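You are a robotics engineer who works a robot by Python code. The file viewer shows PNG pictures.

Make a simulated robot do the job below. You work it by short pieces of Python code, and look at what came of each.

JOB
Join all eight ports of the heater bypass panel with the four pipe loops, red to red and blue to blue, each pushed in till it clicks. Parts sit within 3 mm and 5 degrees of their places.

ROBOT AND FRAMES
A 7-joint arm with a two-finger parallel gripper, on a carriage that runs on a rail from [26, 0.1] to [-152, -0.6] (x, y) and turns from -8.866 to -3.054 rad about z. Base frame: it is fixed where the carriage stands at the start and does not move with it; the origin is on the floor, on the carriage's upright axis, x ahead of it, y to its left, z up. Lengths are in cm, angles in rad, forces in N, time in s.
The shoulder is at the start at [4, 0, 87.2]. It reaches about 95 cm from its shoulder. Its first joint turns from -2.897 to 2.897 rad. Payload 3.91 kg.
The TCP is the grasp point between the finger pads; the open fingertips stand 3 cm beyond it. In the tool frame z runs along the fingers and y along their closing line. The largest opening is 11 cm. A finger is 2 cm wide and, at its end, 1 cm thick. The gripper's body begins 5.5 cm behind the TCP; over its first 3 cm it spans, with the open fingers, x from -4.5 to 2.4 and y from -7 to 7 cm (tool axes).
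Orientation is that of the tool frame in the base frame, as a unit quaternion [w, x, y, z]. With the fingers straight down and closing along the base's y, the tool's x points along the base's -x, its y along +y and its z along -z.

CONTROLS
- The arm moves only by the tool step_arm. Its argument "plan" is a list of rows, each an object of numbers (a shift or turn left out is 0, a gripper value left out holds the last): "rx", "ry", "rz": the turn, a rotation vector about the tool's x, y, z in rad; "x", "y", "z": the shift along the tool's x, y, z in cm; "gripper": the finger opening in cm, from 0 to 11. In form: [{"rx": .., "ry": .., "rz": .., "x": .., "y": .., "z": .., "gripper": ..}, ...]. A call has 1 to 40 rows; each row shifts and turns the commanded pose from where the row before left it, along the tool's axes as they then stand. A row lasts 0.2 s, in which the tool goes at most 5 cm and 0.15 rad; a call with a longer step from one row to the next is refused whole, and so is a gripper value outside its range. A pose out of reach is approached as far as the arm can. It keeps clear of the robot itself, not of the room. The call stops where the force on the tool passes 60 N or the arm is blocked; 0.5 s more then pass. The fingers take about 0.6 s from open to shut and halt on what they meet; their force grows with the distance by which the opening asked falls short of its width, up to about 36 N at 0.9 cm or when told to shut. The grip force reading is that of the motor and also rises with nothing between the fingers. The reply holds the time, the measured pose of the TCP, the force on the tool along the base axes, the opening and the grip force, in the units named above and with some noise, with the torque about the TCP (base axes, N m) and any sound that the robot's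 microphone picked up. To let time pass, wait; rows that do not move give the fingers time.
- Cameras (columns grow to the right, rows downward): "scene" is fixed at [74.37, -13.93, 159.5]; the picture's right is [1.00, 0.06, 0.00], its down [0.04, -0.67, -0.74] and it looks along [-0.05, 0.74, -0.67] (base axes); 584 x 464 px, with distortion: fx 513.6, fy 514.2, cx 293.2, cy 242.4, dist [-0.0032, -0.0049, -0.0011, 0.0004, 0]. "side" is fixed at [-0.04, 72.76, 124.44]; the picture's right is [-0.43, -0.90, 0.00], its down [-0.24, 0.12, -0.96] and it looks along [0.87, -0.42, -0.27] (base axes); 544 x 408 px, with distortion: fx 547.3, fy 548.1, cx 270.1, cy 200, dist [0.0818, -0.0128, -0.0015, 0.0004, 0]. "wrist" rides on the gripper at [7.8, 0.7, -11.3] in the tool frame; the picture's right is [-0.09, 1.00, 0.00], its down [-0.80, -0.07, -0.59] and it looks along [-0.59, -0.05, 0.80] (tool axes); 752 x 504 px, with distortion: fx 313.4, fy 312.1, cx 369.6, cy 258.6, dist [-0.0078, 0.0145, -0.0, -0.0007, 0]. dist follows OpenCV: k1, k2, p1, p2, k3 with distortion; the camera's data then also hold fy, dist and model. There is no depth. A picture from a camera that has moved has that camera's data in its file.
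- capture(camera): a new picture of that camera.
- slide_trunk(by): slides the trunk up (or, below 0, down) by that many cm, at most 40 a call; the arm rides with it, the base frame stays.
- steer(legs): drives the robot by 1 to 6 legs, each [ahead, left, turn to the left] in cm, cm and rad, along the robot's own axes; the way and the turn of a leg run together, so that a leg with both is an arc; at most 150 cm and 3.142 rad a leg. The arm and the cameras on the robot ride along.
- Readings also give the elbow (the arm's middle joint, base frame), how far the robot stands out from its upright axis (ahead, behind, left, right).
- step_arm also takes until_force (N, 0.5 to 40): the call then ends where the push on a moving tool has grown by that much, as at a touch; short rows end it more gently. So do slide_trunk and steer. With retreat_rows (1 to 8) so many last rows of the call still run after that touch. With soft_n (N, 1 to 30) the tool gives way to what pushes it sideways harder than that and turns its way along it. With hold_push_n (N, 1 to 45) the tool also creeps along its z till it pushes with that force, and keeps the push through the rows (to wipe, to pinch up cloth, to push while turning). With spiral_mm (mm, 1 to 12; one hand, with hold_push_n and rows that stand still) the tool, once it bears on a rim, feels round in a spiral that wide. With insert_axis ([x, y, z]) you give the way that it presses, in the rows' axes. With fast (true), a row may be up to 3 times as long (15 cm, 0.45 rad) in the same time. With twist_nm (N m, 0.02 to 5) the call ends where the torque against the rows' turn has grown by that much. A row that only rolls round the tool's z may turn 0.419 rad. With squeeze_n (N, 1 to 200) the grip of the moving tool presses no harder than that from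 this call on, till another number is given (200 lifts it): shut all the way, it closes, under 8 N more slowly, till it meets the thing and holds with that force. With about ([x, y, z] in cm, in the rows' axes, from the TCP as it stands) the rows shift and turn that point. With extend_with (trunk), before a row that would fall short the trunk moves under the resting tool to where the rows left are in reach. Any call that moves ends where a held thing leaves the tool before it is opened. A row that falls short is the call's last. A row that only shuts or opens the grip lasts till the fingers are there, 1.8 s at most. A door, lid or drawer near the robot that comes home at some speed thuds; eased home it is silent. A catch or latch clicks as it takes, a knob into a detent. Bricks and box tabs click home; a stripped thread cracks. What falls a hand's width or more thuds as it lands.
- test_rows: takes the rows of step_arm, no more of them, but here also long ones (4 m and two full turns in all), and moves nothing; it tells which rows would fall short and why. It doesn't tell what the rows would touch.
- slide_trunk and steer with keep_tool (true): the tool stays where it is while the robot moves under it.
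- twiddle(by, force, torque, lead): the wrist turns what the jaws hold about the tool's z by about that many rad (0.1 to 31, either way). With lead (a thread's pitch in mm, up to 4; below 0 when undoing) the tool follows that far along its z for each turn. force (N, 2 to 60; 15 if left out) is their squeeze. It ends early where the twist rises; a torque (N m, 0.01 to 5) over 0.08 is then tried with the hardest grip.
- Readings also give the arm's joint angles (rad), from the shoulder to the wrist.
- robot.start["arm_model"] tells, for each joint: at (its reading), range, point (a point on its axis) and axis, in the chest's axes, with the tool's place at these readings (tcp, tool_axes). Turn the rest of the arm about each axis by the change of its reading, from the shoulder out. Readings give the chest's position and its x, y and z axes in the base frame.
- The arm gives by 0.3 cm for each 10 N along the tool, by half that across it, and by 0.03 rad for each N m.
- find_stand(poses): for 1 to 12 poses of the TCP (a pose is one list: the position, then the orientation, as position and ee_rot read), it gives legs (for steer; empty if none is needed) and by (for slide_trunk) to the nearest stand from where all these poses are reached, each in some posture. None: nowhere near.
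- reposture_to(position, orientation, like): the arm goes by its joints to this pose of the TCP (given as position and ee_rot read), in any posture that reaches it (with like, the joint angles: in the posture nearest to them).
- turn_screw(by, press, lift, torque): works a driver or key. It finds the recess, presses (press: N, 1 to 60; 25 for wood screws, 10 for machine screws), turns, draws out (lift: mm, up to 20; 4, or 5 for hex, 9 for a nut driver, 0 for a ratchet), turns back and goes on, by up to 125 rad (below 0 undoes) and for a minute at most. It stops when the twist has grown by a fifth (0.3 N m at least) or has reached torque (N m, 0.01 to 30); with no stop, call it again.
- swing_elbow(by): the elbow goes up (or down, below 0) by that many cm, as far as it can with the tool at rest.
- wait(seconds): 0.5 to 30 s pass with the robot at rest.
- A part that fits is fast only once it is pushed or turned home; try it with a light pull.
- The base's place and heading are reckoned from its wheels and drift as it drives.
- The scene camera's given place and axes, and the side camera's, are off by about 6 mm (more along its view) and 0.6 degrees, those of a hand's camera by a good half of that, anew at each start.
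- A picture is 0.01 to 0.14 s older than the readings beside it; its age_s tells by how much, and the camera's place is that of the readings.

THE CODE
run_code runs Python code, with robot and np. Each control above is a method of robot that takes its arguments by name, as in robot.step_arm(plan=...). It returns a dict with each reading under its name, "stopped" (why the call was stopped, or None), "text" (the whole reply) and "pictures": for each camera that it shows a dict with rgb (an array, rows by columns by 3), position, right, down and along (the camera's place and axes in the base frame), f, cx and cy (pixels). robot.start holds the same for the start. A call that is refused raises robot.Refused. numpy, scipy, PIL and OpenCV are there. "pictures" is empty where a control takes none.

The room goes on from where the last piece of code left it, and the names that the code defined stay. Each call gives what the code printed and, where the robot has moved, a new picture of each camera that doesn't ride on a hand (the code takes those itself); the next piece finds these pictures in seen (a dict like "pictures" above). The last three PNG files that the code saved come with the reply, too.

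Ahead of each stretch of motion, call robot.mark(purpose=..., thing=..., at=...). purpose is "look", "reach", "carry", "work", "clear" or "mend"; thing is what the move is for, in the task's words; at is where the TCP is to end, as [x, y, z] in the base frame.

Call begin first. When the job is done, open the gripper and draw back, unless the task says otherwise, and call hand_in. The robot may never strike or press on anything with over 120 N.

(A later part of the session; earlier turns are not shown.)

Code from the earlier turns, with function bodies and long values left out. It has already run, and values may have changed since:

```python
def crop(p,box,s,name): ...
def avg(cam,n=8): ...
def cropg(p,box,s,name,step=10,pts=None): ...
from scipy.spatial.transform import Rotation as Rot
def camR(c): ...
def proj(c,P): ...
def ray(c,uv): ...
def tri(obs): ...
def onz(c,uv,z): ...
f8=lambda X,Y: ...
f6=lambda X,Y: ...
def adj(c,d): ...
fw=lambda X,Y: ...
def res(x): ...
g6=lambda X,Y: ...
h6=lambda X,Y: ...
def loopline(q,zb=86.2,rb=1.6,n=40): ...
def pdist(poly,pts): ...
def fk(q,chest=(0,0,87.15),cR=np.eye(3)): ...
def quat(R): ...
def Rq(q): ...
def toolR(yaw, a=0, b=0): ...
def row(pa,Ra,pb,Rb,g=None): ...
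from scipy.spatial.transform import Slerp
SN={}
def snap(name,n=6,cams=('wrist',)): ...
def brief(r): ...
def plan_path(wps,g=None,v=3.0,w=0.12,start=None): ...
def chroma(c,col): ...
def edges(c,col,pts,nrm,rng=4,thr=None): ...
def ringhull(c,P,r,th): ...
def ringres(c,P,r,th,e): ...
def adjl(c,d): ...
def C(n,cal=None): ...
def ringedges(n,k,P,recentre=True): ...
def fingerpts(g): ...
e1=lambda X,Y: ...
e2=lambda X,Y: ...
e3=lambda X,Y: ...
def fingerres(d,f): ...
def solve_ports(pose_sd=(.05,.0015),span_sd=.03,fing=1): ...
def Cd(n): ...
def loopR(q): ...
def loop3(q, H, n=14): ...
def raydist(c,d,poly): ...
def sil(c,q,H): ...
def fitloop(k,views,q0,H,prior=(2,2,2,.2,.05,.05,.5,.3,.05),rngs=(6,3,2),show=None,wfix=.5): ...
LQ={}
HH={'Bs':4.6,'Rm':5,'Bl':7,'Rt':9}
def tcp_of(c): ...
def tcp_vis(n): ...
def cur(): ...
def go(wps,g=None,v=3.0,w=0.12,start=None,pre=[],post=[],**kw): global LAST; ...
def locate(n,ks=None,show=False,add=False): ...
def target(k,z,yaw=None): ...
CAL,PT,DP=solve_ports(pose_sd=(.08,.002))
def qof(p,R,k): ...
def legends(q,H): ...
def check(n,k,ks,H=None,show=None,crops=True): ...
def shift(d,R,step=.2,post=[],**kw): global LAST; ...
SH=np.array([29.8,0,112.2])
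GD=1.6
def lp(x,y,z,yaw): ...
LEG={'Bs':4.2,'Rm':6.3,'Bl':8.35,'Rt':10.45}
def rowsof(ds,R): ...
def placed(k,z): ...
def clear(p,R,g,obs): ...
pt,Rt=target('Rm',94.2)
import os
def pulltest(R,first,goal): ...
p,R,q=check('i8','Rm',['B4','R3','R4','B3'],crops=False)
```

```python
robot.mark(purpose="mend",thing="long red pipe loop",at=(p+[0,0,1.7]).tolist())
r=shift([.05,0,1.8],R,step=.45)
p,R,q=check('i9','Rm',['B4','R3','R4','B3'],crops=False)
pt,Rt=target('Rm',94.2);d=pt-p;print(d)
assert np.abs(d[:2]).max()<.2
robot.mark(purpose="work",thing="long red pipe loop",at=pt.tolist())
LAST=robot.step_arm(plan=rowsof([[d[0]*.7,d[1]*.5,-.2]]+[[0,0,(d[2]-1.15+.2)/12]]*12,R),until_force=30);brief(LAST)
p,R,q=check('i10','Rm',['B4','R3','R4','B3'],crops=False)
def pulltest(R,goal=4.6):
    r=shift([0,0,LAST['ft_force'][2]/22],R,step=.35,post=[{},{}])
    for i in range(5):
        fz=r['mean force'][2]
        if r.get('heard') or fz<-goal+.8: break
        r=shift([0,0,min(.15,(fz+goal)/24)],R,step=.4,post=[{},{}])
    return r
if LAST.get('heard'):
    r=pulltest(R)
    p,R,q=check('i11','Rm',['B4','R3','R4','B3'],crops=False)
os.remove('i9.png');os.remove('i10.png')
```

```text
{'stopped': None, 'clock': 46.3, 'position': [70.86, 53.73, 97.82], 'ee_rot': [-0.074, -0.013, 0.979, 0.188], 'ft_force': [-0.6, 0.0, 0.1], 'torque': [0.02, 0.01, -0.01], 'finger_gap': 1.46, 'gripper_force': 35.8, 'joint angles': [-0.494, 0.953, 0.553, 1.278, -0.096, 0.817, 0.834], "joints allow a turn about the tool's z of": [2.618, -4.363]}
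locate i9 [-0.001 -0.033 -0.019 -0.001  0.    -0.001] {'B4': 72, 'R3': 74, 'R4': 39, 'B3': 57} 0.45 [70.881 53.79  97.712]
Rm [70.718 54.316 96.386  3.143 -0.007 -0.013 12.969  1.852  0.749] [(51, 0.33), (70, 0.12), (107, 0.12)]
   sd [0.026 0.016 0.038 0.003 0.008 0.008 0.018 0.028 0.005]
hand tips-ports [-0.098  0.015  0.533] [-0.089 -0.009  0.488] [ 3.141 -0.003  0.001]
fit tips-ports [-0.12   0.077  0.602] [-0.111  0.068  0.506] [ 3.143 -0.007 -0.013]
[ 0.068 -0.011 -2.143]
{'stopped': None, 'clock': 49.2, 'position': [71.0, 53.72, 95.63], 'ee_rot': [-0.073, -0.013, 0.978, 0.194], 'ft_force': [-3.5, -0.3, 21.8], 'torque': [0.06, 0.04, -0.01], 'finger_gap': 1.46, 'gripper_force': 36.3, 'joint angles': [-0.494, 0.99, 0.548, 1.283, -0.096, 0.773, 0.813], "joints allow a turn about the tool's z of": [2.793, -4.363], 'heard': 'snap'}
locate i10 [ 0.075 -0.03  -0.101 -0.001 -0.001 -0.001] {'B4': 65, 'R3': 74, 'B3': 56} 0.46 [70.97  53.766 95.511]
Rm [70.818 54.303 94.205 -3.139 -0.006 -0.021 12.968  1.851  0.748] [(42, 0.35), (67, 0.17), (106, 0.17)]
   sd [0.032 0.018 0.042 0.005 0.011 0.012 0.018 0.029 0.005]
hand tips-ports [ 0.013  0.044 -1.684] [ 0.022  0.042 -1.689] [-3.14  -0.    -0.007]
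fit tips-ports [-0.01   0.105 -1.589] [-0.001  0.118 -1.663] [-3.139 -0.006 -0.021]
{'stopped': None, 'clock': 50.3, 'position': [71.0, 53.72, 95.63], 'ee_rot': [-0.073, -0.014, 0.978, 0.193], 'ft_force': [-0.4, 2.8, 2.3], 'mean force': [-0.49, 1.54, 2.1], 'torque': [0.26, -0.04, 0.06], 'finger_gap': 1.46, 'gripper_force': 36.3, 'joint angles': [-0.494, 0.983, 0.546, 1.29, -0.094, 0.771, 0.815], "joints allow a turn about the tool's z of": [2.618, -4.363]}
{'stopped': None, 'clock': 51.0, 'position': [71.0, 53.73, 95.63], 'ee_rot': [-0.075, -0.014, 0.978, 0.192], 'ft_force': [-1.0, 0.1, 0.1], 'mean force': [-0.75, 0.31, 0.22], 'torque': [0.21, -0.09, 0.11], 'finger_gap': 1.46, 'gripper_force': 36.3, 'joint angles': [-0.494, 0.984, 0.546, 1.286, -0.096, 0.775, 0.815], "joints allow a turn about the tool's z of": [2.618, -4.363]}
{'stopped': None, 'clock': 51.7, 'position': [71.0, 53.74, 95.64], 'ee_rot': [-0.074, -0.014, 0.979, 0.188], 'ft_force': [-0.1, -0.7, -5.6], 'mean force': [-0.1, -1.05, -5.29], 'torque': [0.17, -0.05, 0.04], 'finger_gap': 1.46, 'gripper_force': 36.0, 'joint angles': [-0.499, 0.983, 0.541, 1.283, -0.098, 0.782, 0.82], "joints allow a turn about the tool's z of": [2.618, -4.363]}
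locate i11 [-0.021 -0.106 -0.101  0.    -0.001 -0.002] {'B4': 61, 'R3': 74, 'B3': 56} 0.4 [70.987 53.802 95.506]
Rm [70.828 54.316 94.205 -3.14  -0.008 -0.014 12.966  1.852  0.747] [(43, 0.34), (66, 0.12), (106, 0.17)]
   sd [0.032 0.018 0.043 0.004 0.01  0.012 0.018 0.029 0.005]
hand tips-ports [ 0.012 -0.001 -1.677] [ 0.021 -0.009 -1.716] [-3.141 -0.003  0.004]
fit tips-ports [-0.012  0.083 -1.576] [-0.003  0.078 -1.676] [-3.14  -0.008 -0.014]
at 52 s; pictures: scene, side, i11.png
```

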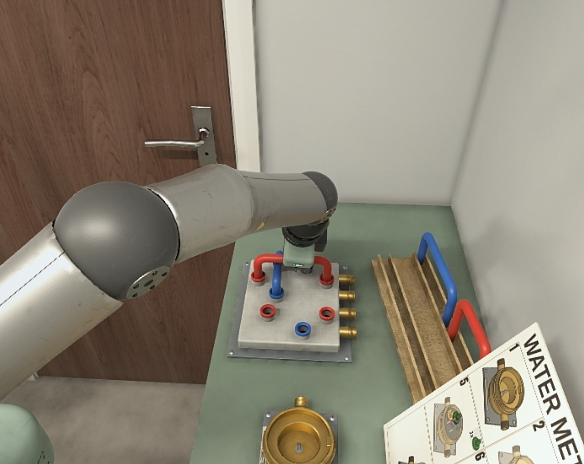

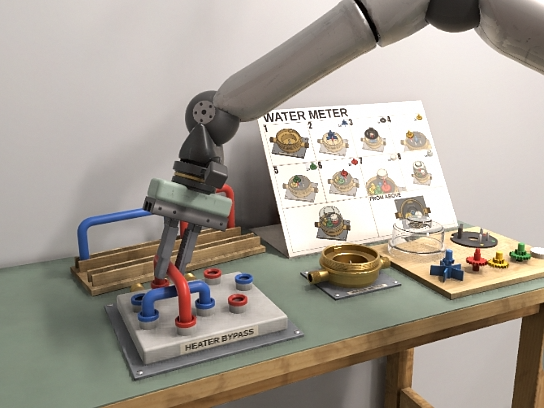

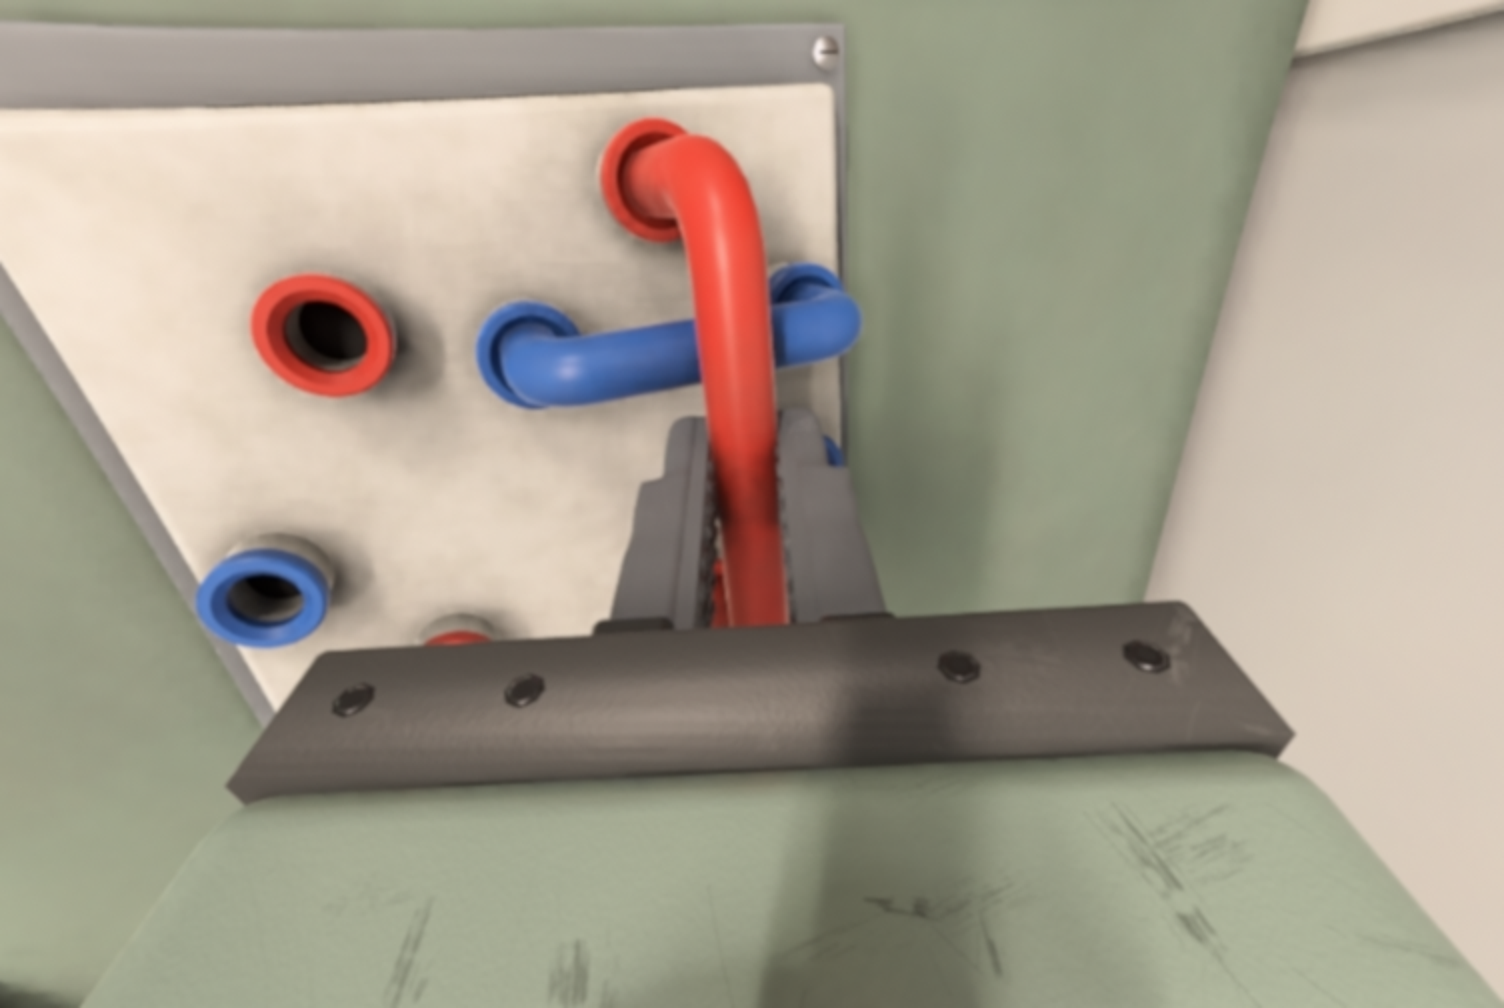

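```python
q=LQ['Bl'];Rg=toolR(q[3],0.68,0.3);pg=q[:3]-GD*Rg[:,2];print(pg,np.linalg.norm(pg-20.5*Rg[:,2]-SH))
pa=pg-3.2*Rg[:,2]; pr=p-3.2*R[:,2]+[0,0,.8]
wp=[([82,52.5,101.5],toolR(2.25,.55,.24)),(pa,Rg)]
print(robot.test_rows(plan=plan_path([(pr,R)]+wp+[(pg,Rg),(pg+[0,0,4],Rg),(pg+[-4,0,10],Rg)]))['text'])
robot.mark(purpose="clear",thing="long red pipe loop",at=pr.tolist())
un=rowsof([[0,0,-.2]],R)
go([(pr,R)],v=1.8,start=(p,R),pre=un+[{'gripper':3.0}])
robot.mark(purpose="reach",thing="long blue pipe loop",at=pg.tolist())
go(wp,g=3.6,v=2.8,w=.115)
snap('c1');p,R=cur()
DP['c1']=np.zeros(6);pv,Rv=tcp_vis('c1')
q1=fitloop('Bl',['c1'],q,7,prior=(.15,.15,.15,.01,.01,.01,.01,.01,.01));print(R.T@(q[:3]-p),Rv.T@(q1[:3]-pv))
```

```text
[96.604 54.267 95.849] 72.38572461538872
every row is in reach
{'stopped': None, 'clock': 53.4, 'position': [71.41, 52.51, 99.32], 'ee_rot': [-0.074, -0.014, 0.979, 0.188], 'ft_force': [-0.6, 0.0, 0.3], 'torque': [0.0, -0.01, 0.01], 'finger_gap': 2.94, 'gripper_force': 0.0, 'joint angles': [-0.457, 0.923, 0.579, 1.297, -0.106, 0.838, 0.831], "joints allow a turn about the tool's z of": [2.618, -4.363]}
  err [-0.034 -0.079  0.051] [ 0.001 -0.001  0.002]
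{'stopped': None, 'clock': 56.9, 'position': [94.98, 52.89, 98.31], 'ee_rot': [0.106, 0.566, 0.743, 0.342], 'ft_force': [-0.1, -0.3, 0.3], 'torque': [0.02, -0.04, -0.01], 'finger_gap': 3.56, 'gripper_force': 0.0, 'joint angles': [-0.754, 1.124, -0.148, 0.89, 0.134, 0.403, 1.941], "joints allow a turn about the tool's z of": [1.396, -5.585]}
  err [ 0.074 -0.117  0.017] [0. 0. 0.]
Bl [97.549 54.795 94.561  1.728 -0.001 -0.002 16.042  1.873  0.732] [(97, 0.25)]
   sd [0.043 0.043 0.062 0.003 0.005 0.007 0.01  0.01  0.005]
[ 0.125 -0.053  4.818] [-0.025 -0.003  4.866]
at 57 s; pictures: scene, side, c1.png
```

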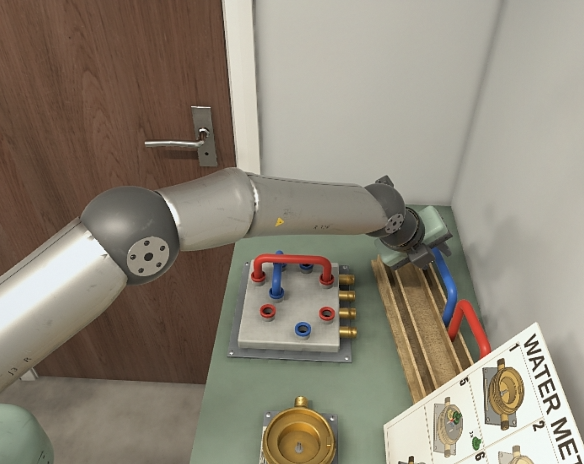

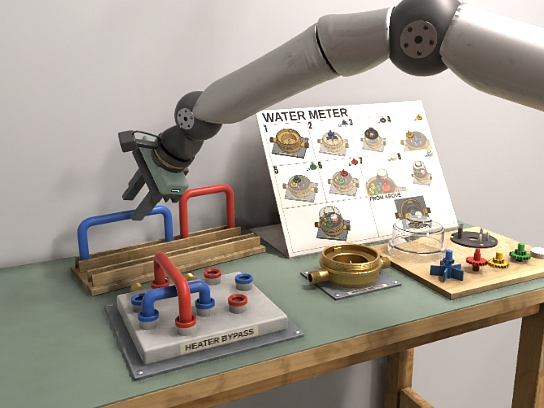

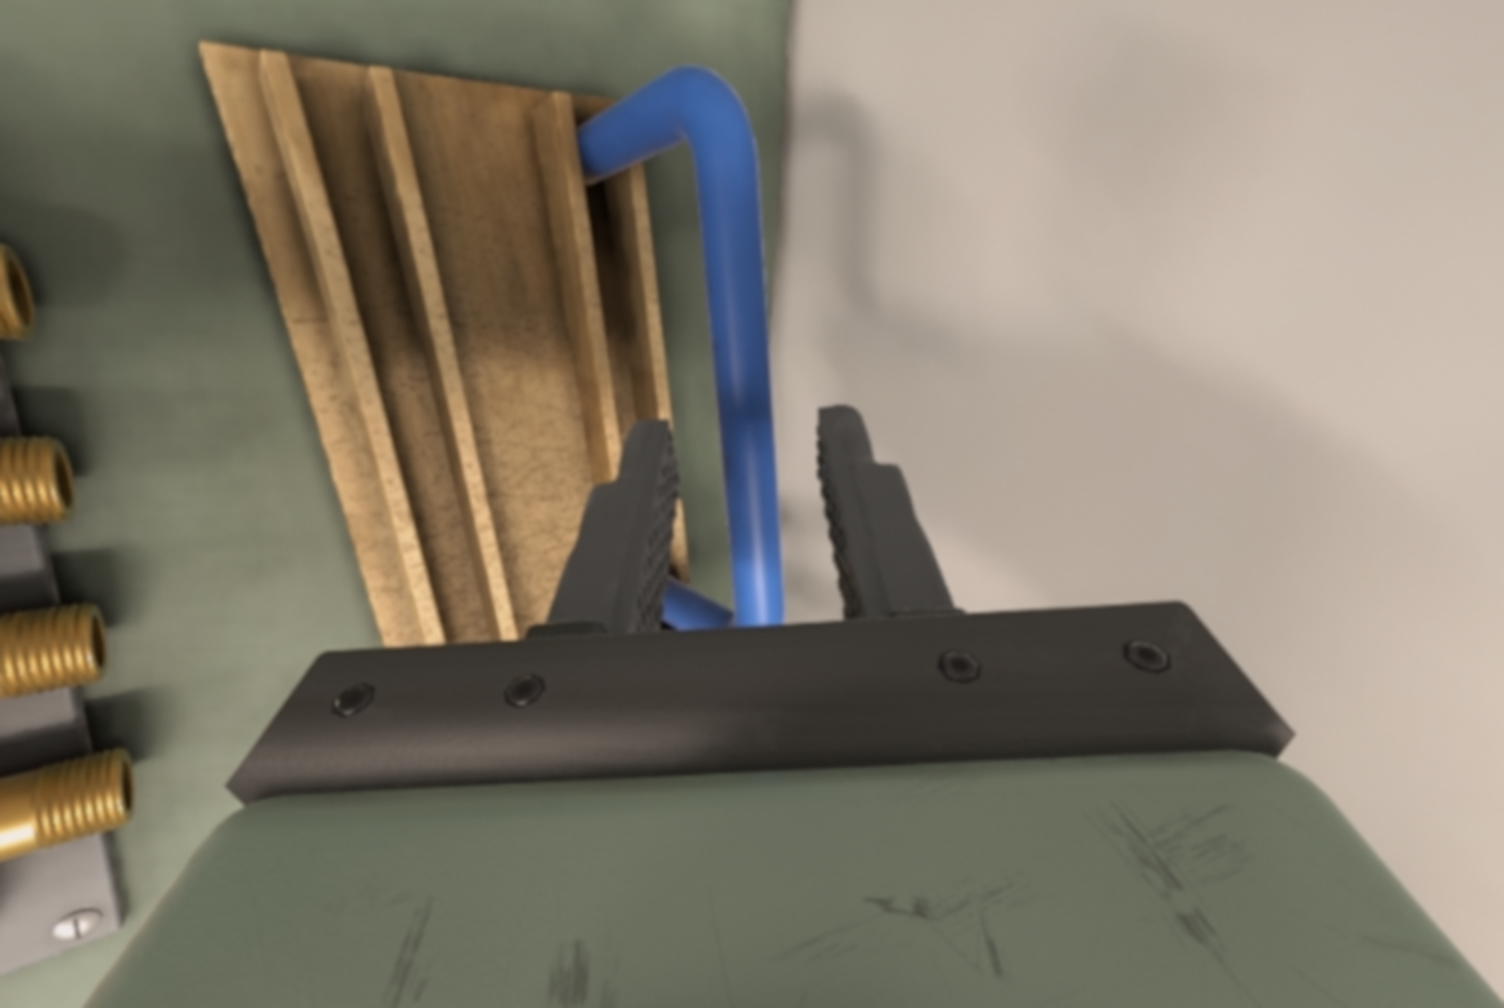

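```python
def grip(k,n,e0):
    global LAST
    d=e0-[0,0,GD]; f=np.array([.2,.3,.3,.2])
    LAST=robot.step_arm(plan=[dict(x=float(d[0]*a),y=float(d[1]*a),z=float(d[2]*a)) for a in f]);brief(LAST)
    snap(n+'a');DP[n+'a']=np.zeros(6);p,R=tcp_vis(n+'a');os.remove(n+'a.png')
    q1=fitloop(k,[n+'a'],LQ[k],HH[k],prior=(.15,.15,.15,.01,.01,.01,.01,.01,.01));e=R.T@(q1[:3]-p);print(e)
    assert abs(e[1])<.35
    LAST=robot.step_arm(plan=([{'y':float(e[1])},{'gripper':0}] if abs(e[1])>.1 else [{'gripper':0}]));brief(LAST)
    snap(n,cams=('wrist','side','scene'));DP[n]=np.zeros(6);p,R=tcp_vis(n)
    qf=fitloop(k,[n+'_side',n+'_scene'],LQ[k],HH[k],prior=(.3,.3,.1,.05,.02,.05,.02,.03,.01))
    q=fitloop(k,[n],qf,HH[k],prior=(.1,.1,.1,.005,.005,.008,.02,.03,.01))
    HP,HR=R.T@(q[:3]-p),R.T@loopR(q);print(HP,HR)
    return qf[:3]-R@HP,R,qf,HP,HR
p,R,q,HP,HR=grip('Bl','g3',Rv.T@(q1[:3]-pv))
```

```text
{'stopped': None, 'clock': 58.1, 'position': [96.7, 54.17, 95.88], 'ee_rot': [0.106, 0.565, 0.743, 0.343], 'ft_force': [0.4, -0.2, 0.9], 'torque': [-0.04, 0.01, -0.02], 'finger_gap': 3.56, 'gripper_force': 0.1, 'joint angles': [-0.742, 1.257, -0.157, 0.686, 0.136, 0.475, 1.953], "joints allow a turn about the tool's z of": [1.222, -5.411]}
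Bl [97.372 54.845 94.755  1.727  0.     0.002 16.043  1.873  0.739] [(63, 0.23)]
   sd [0.069 0.047 0.096 0.004 0.005 0.008 0.01  0.01  0.006]
[ 0.041 -0.05   1.473]
{'stopped': None, 'clock': 58.6, 'position': [96.71, 54.18, 95.86], 'ee_rot': [0.106, 0.565, 0.743, 0.343], 'ft_force': [0.1, -0.1, -0.3], 'mean force': [-0.02, 0.24, 0.17], 'torque': [0.01, 0.0, 0.03], 'finger_gap': 1.46, 'gripper_force': 36.3, 'joint angles': [-0.742, 1.255, -0.157, 0.688, 0.136, 0.473, 1.955], "joints allow a turn about the tool's z of": [1.222, -5.411]}
Bl [97.627 54.864 94.673  1.723  0.003  0.009 16.041  1.876  0.716] [(96, 0.06), (65, 0.12)]
   sd [0.084 0.047 0.059 0.012 0.01  0.016 0.02  0.03  0.009]
Bl [97.464 54.876 94.715  1.727  0.002  0.013 16.042  1.872  0.741] [(64, 0.2)]
   sd [0.05  0.037 0.07  0.003 0.003 0.006 0.02  0.027 0.005]
[0.039 0.004 1.545] [[ 0.954  0.195  0.23 ]
 [ 0.003 -0.769  0.639]
 [ 0.301 -0.609 -0.734]]
at 59 s; pictures: scene, side, g3.png
```

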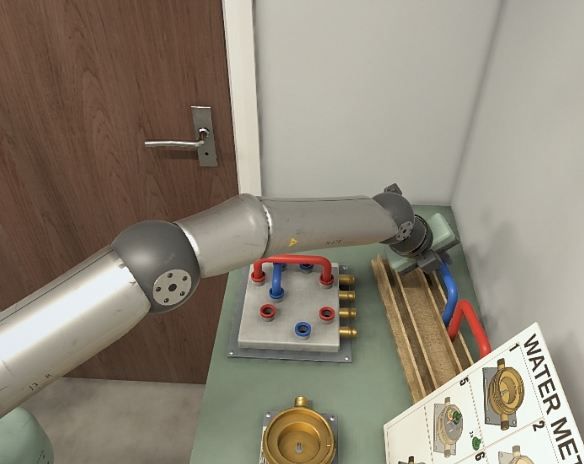

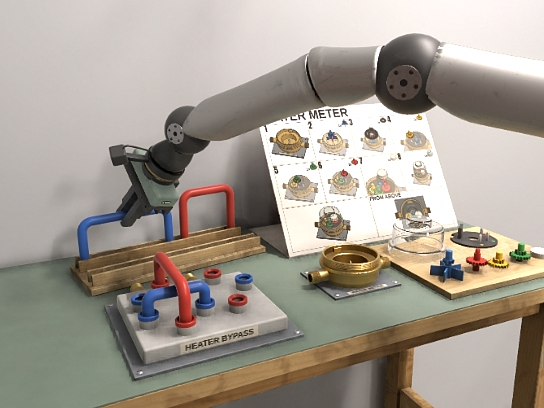

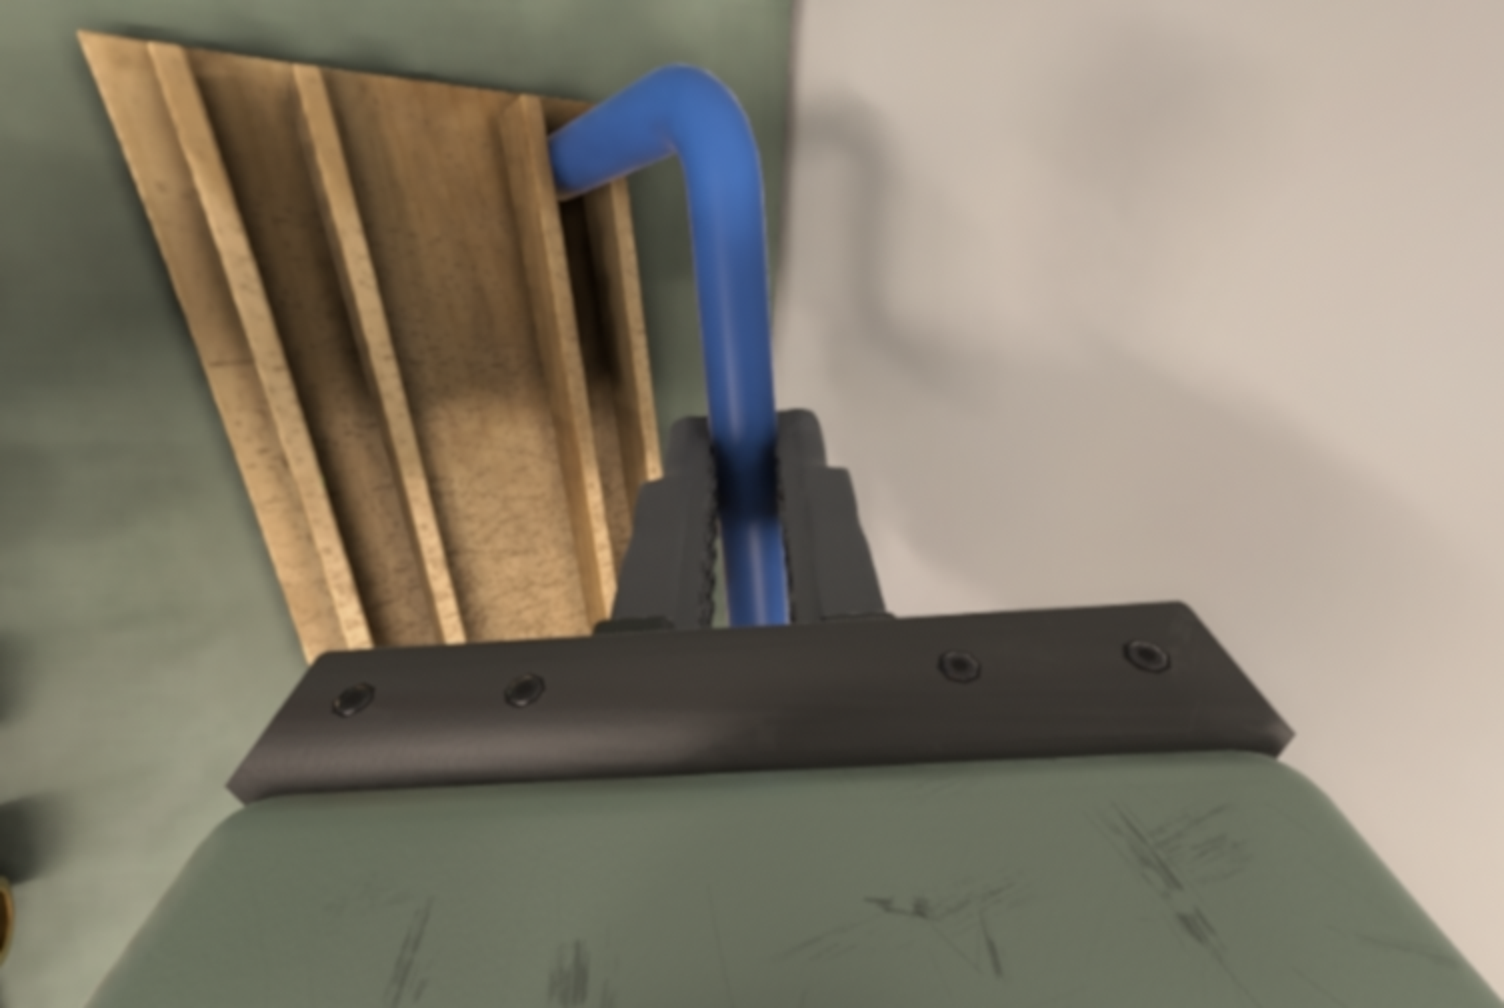

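```python
p,R=cur()
LEG['Bl']=8.27
pt,Rt=target('Bl',89.61+LEG['Bl']+1.5)
robot.mark(purpose="carry",thing="long blue pipe loop",at=pt.tolist())
go([(p+[0,0.05,3.3],R),lp(93.5,54.0,100.6,1.70),lp(82,50.7,101.2,1.60),lp(75.0,50.15,100.7,1.573),(pt,Rt)],v=1.9,w=.11,start=(p,R))
p,R,q=check('j1','Bl',['B1','B2','B3','R2','R4','B4'],show=0)
cropg(SN['j1_side'],(110,200,280,330),6,'d1.png',10,proj(C('j1_side'),legends(q,LEG['Bl'])))
```

```text
{'stopped': None, 'clock': 62.9, 'position': [72.46, 49.63, 100.49], 'ee_rot': [0.136, 0.621, 0.693, 0.34], 'ft_force': [0.6, 0.6, 0.1], 'torque': [-0.04, 0.02, -0.01], 'finger_gap': 1.46, 'gripper_force': 36.5, 'joint angles': [-1.436, 0.757, -0.646, 1.768, 0.225, 0.079, 2.325], "joints allow a turn about the tool's z of": [1.571, -6.283]}
  err [0.077 0.101 0.027] [ 0.005 -0.001 -0.006]
locate j1 [ 0.055  0.072  0.053 -0.002  0.002 -0.002] {'B1': 50, 'B2': 39, 'B3': 56, 'R2': 27, 'B4': 23} 0.3 [ 72.479  49.729 100.595]
Bl [73.433 50.256 99.467  1.569 -0.002 -0.006 16.03   1.88   0.737] [(58, 0.38), (94, 0.14), (87, 0.13)]
   sd [0.021 0.023 0.028 0.002 0.003 0.006 0.018 0.027 0.005]
hand tips-ports [0.173 0.108 1.613] [0.082 0.113 1.572] [ 1.567 -0.003 -0.001]
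fit tips-ports [0.216 0.133 1.605] [0.155 0.139 1.565] [ 1.569 -0.002 -0.006]
at 63 s; pictures: scene, side, j1.png, fit_Bl.png, d1.png
```

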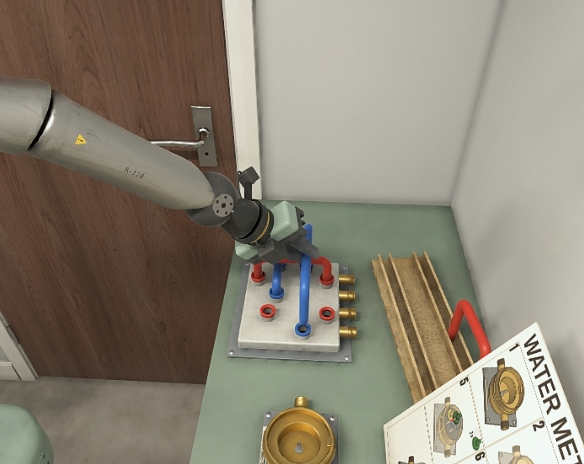

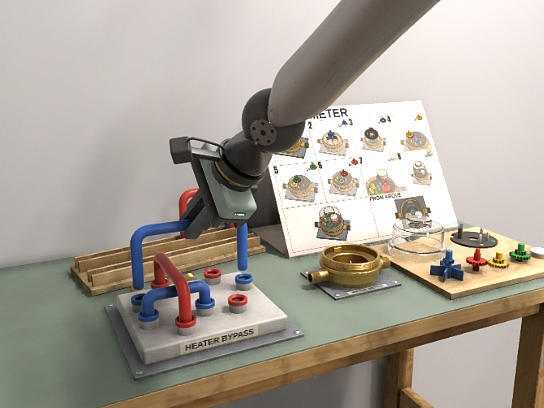

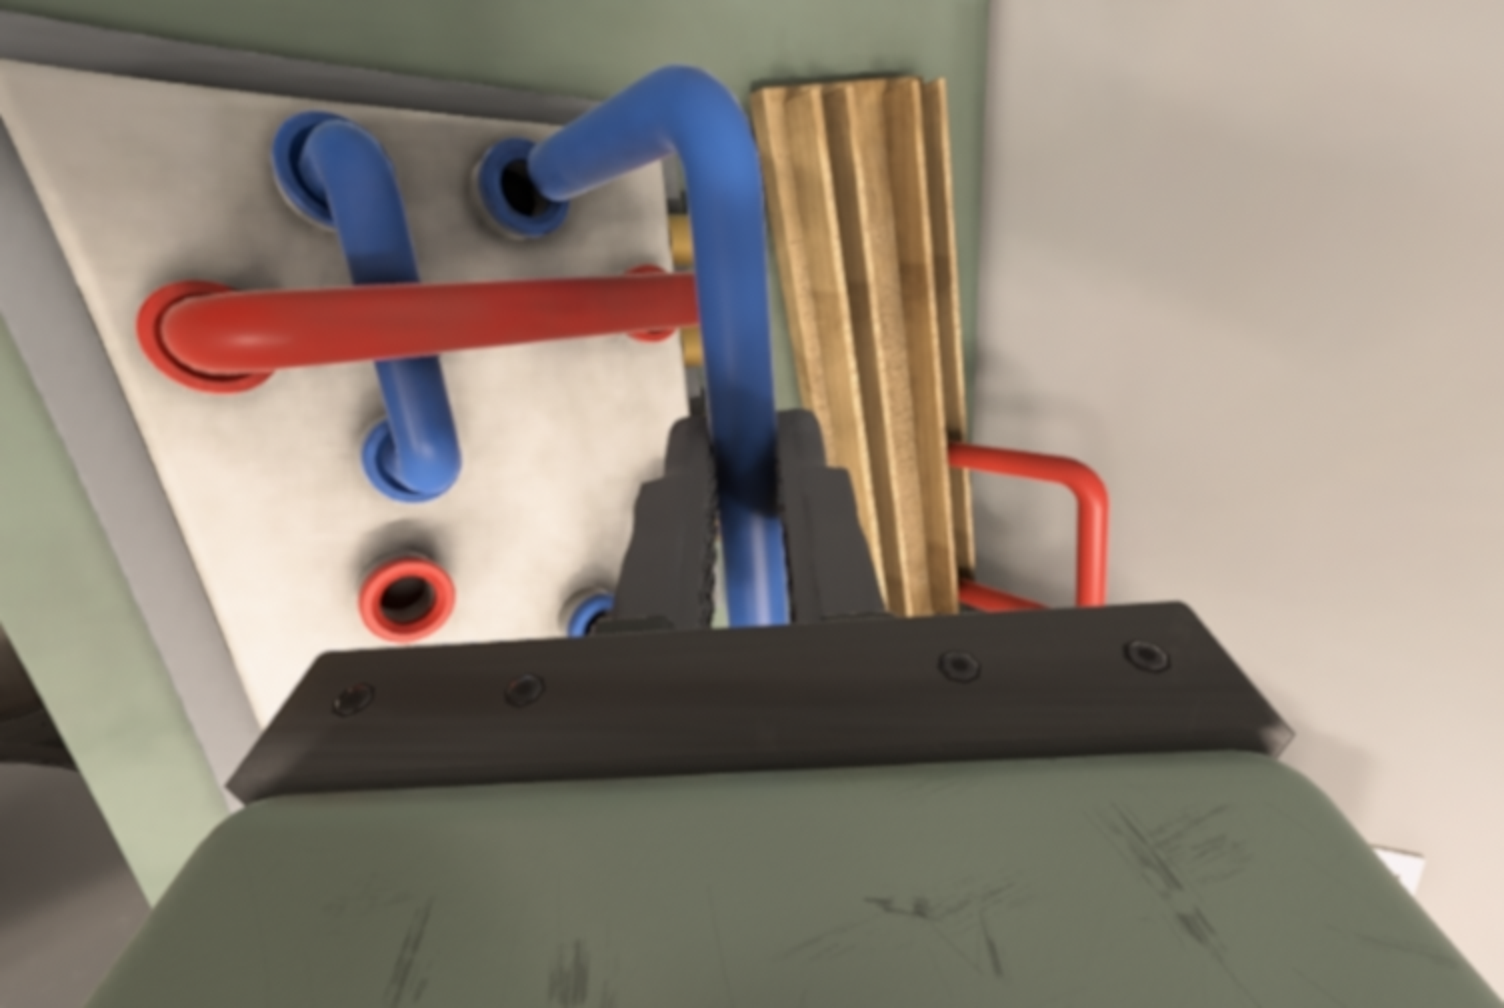

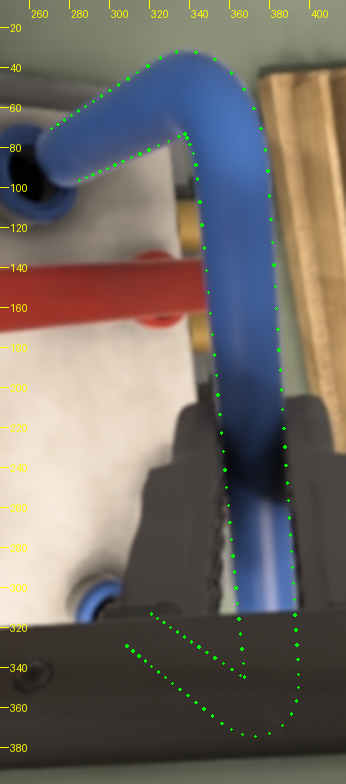

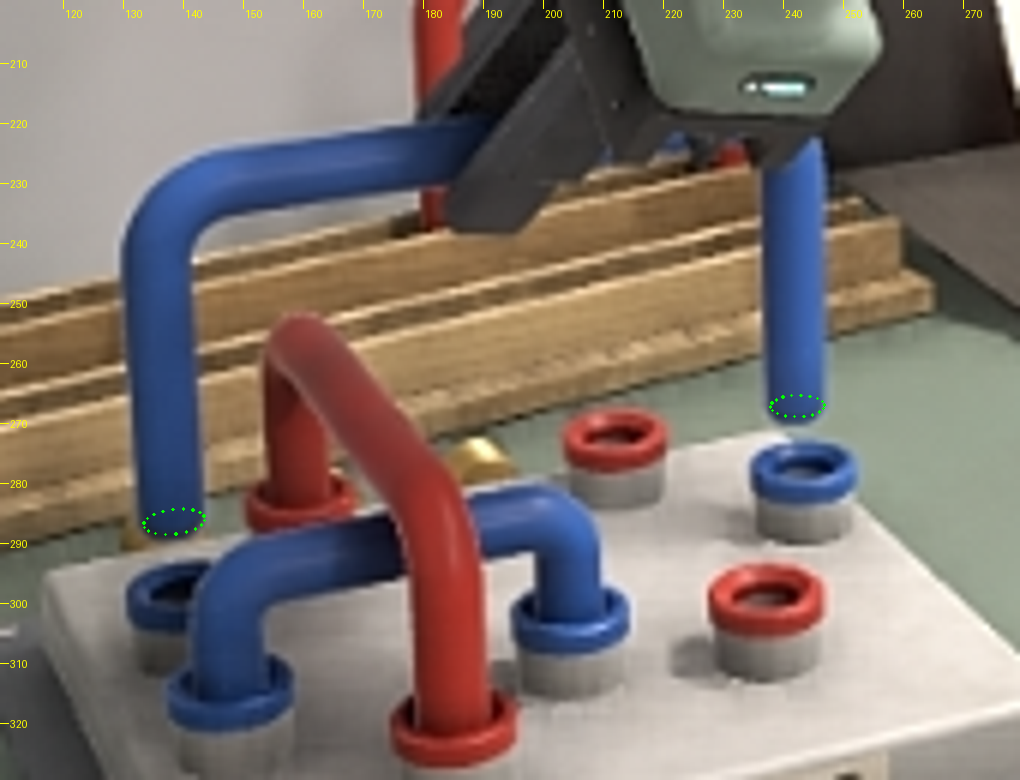

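```python
LEG['Bl']=8.35
HP,HR=R.T@(q[:3]-p),R.T@loopR(q)
pt,Rt=target('Bl',89.61+LEG['Bl']+.3)
robot.mark(purpose="carry",thing="long blue pipe loop",at=pt.tolist())
go([(pt,Rt)],v=.7,start=(p,R))
KS=['B1','B3','R2','R3','R1']
p,R,q=check('j2','Bl',KS)
```

```text
{'stopped': None, 'clock': 63.8, 'position': [72.19, 49.5, 99.29], 'ee_rot': [0.132, 0.619, 0.697, 0.337], 'ft_force': [-0.5, 0.1, -0.2], 'torque': [0.03, -0.02, -0.01], 'finger_gap': 1.46, 'gripper_force': 36.1, 'joint angles': [-1.414, 0.764, -0.614, 1.778, 0.227, 0.054, 2.314], "joints allow a turn about the tool's z of": [1.745, -6.283]}
  err [-0.152 -0.043 -0.118] [0.004 0.002 0.004]
locate j2 [ 0.019  0.083 -0.057  0.     0.001 -0.003] {'B1': 50, 'B3': 55, 'R2': 18, 'R3': 74, 'R1': 52} 0.44 [72.185 49.58  99.345]
Bl [73.149 50.125 98.188  1.578 -0.003  0.004 16.033  1.877  0.736] [(56, 0.27), (92, 0.12), (93, 0.14)]
   sd [0.021 0.023 0.028 0.002 0.004 0.006 0.018 0.026 0.004]
hand tips-ports [-0.228  0.003  0.277] [-0.143  0.008  0.22 ] [ 1.578 -0.004  0.002]
fit tips-ports [-0.227  0.005  0.248] [-0.142  0.011  0.204] [ 1.578 -0.003  0.004]
at 64 s; pictures: scene, side, j2.png, d1.png
```

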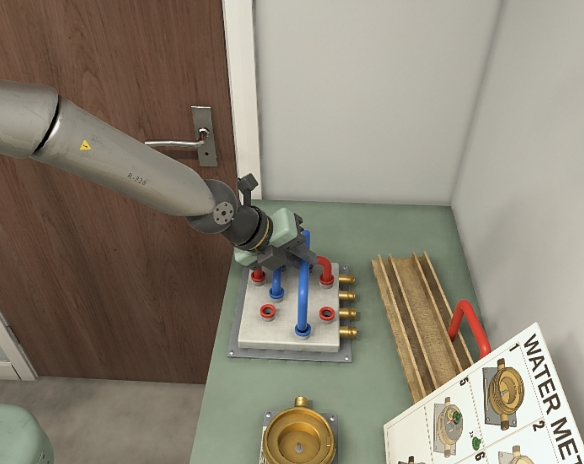

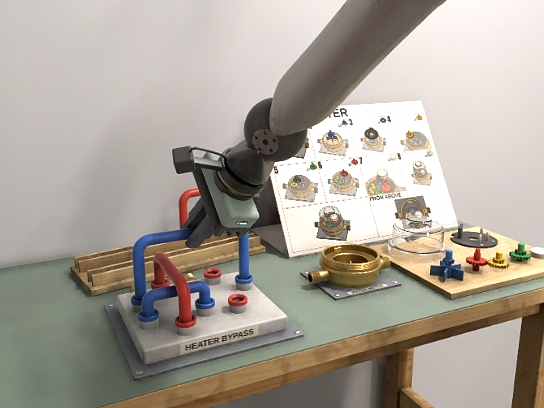

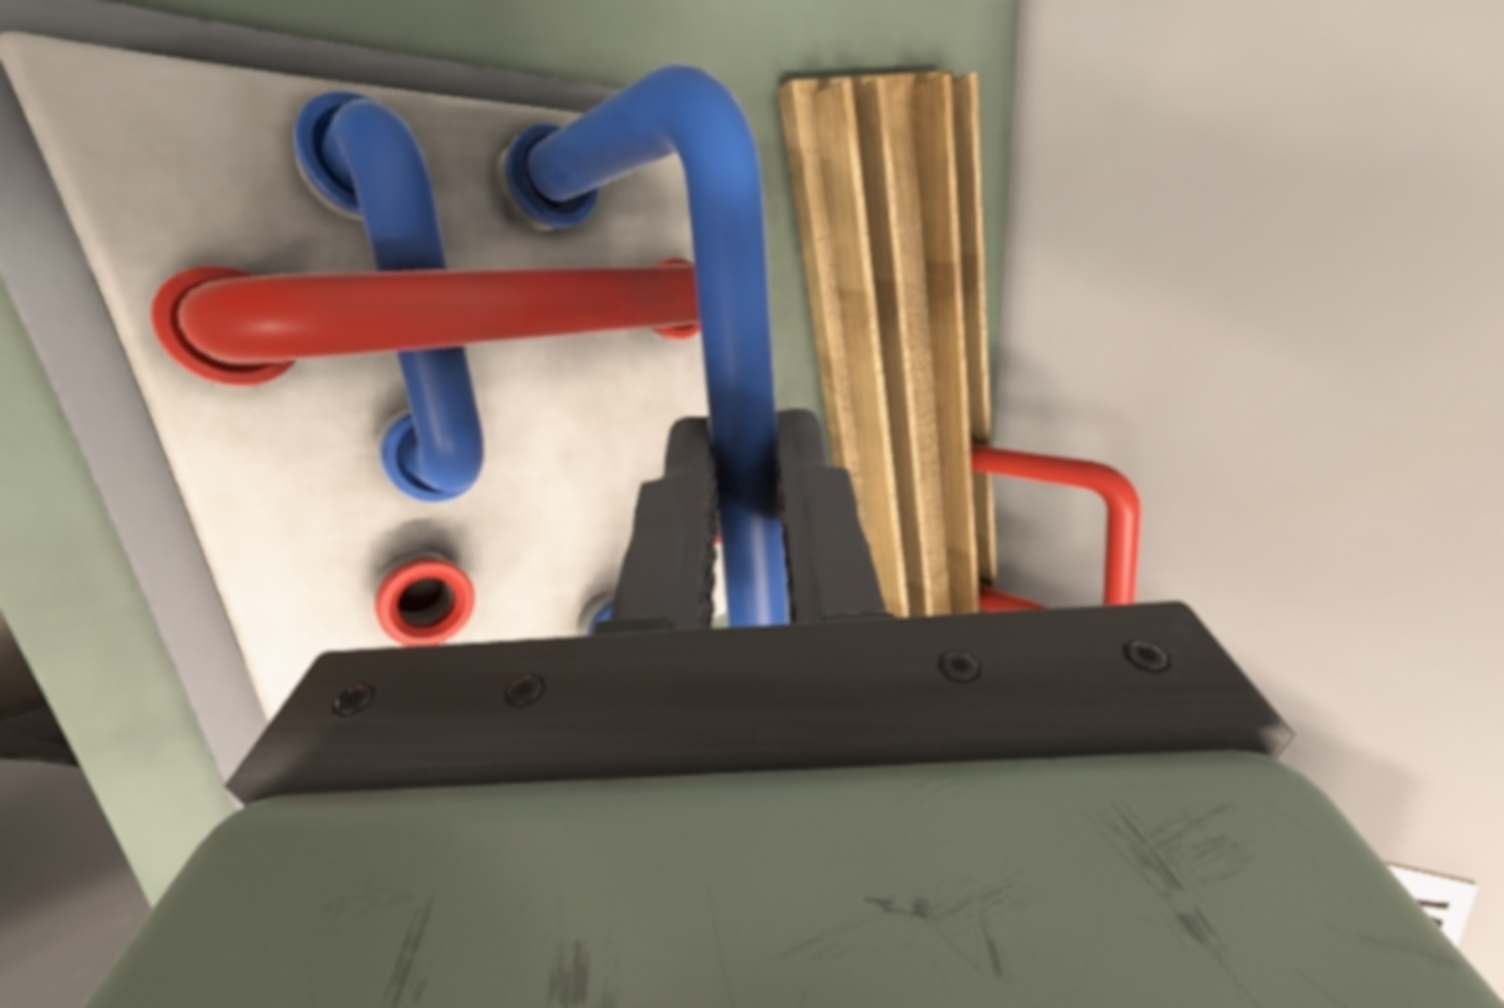

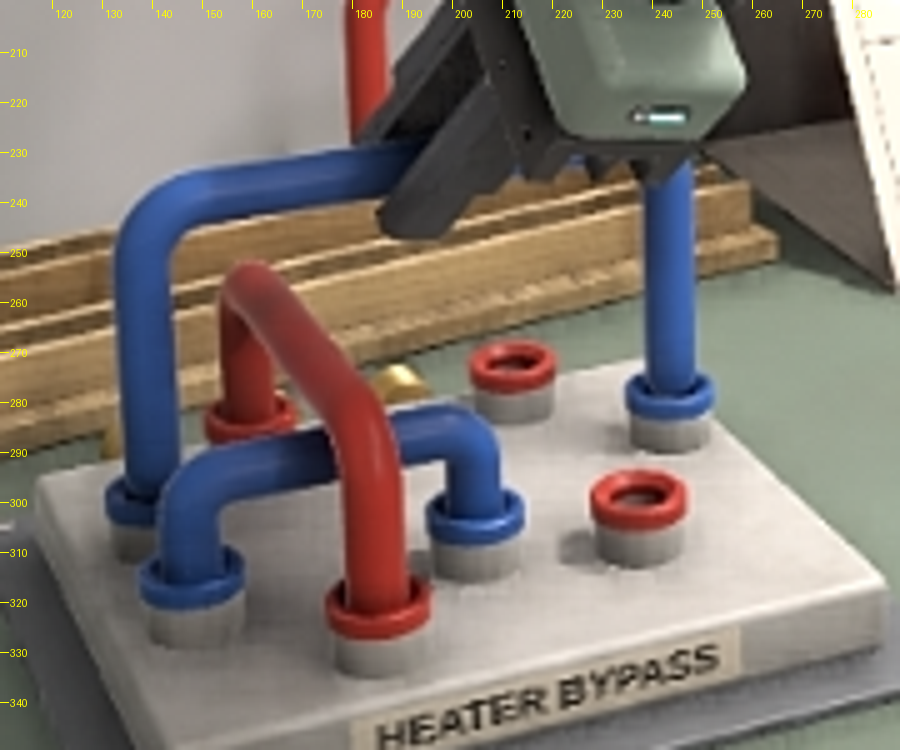

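```python
pt,Rt=target('Bl',96.33);d=pt-p;print(d)
robot.mark(purpose="work",thing="long blue pipe loop",at=pt.tolist())
Rm_=Slerp([0,1],Rot.from_matrix([R,Rt]))(.6).as_matrix()
rows=[row(p,R,p+[d[0]*.85,d[1]*.85,-.1],Rm_)]+rowsof([[0,0,-.22]]*4,Rm_)
LAST=robot.step_arm(plan=rows,until_force=7);brief(LAST)
p,R,q=check('j3','Bl',KS,crops=False);os.remove('j3.png')
if LAST['ft_force'][2]<4 and q[2]<97.45:
    r=shift([0,0,96.33-q[2]-1.1],R,step=.24,until_force=26)
    p,R,q=check('j4','Bl',KS)
```

```text
[ 0.167  0.033 -1.88 ]
{'stopped': None, 'clock': 65.2, 'position': [72.52, 49.55, 98.29], 'ee_rot': [0.135, 0.621, 0.697, 0.332], 'ft_force': [-0.8, -2.1, -0.3], 'torque': [-0.17, 0.09, 0.04], 'finger_gap': 1.46, 'gripper_force': 35.6, 'joint angles': [-1.41, 0.794, -0.614, 1.759, 0.236, 0.061, 2.318], "joints allow a turn about the tool's z of": [1.745, -6.283]}
locate j3 [ 0.071  0.012 -0.027 -0.     0.002 -0.001] {'B1': 49, 'B3': 55, 'R2': 17, 'R3': 54, 'R1': 53} 0.47 [72.446 49.717 98.246]
Bl [73.391 50.254 97.101  1.57   0.01   0.003 16.032  1.883  0.735] [(57, 0.3), (92, 0.13), (94, 0.18)]
   sd [0.021 0.024 0.028 0.002 0.004 0.007 0.018 0.027 0.004]
hand tips-ports [ 0.05   0.027 -0.922] [ 0.015  0.033 -0.8  ] [1.57  0.008 0.007]
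fit tips-ports [ 0.092  0.025 -0.943] [ 0.051  0.031 -0.778] [1.57  0.01  0.003]
{'stopped': None, 'clock': 67.1, 'position': [72.29, 49.54, 97.46], 'ee_rot': [0.138, 0.621, 0.693, 0.341], 'ft_force': [-1.9, -6.4, 23.8], 'torque': [-0.1, -0.15, -0.06], 'finger_gap': 1.46, 'gripper_force': 37.0, 'joint angles': [-1.419, 0.815, -0.62, 1.772, 0.251, 0.019, 2.323], "joints allow a turn about the tool's z of": [1.745, -6.283], 'heard': 'snap'}
locate j4 [ 0.105  0.015 -0.064  0.     0.001 -0.   ] {'B1': 39, 'B3': 49, 'R3': 46, 'R1': 50} 0.45 [72.276 49.598 97.449]
Bl [73.253 50.126 96.317  1.57   0.    -0.016 16.035  1.878  0.736] [(56, 0.3), (89, 0.13), (85, 0.13)]
   sd [0.023 0.025 0.029 0.003 0.004 0.008 0.018 0.027 0.004]
hand tips-ports [ 0.082  0.017 -1.602] [-0.012  0.022 -1.669] [ 1.567 -0.004 -0.011]
fit tips-ports [ 0.108 -0.019 -1.646] [ 0.069 -0.014 -1.643] [ 1.57   0.    -0.016]
at 67 s; pictures: scene, side, j4.png, d1.png
```

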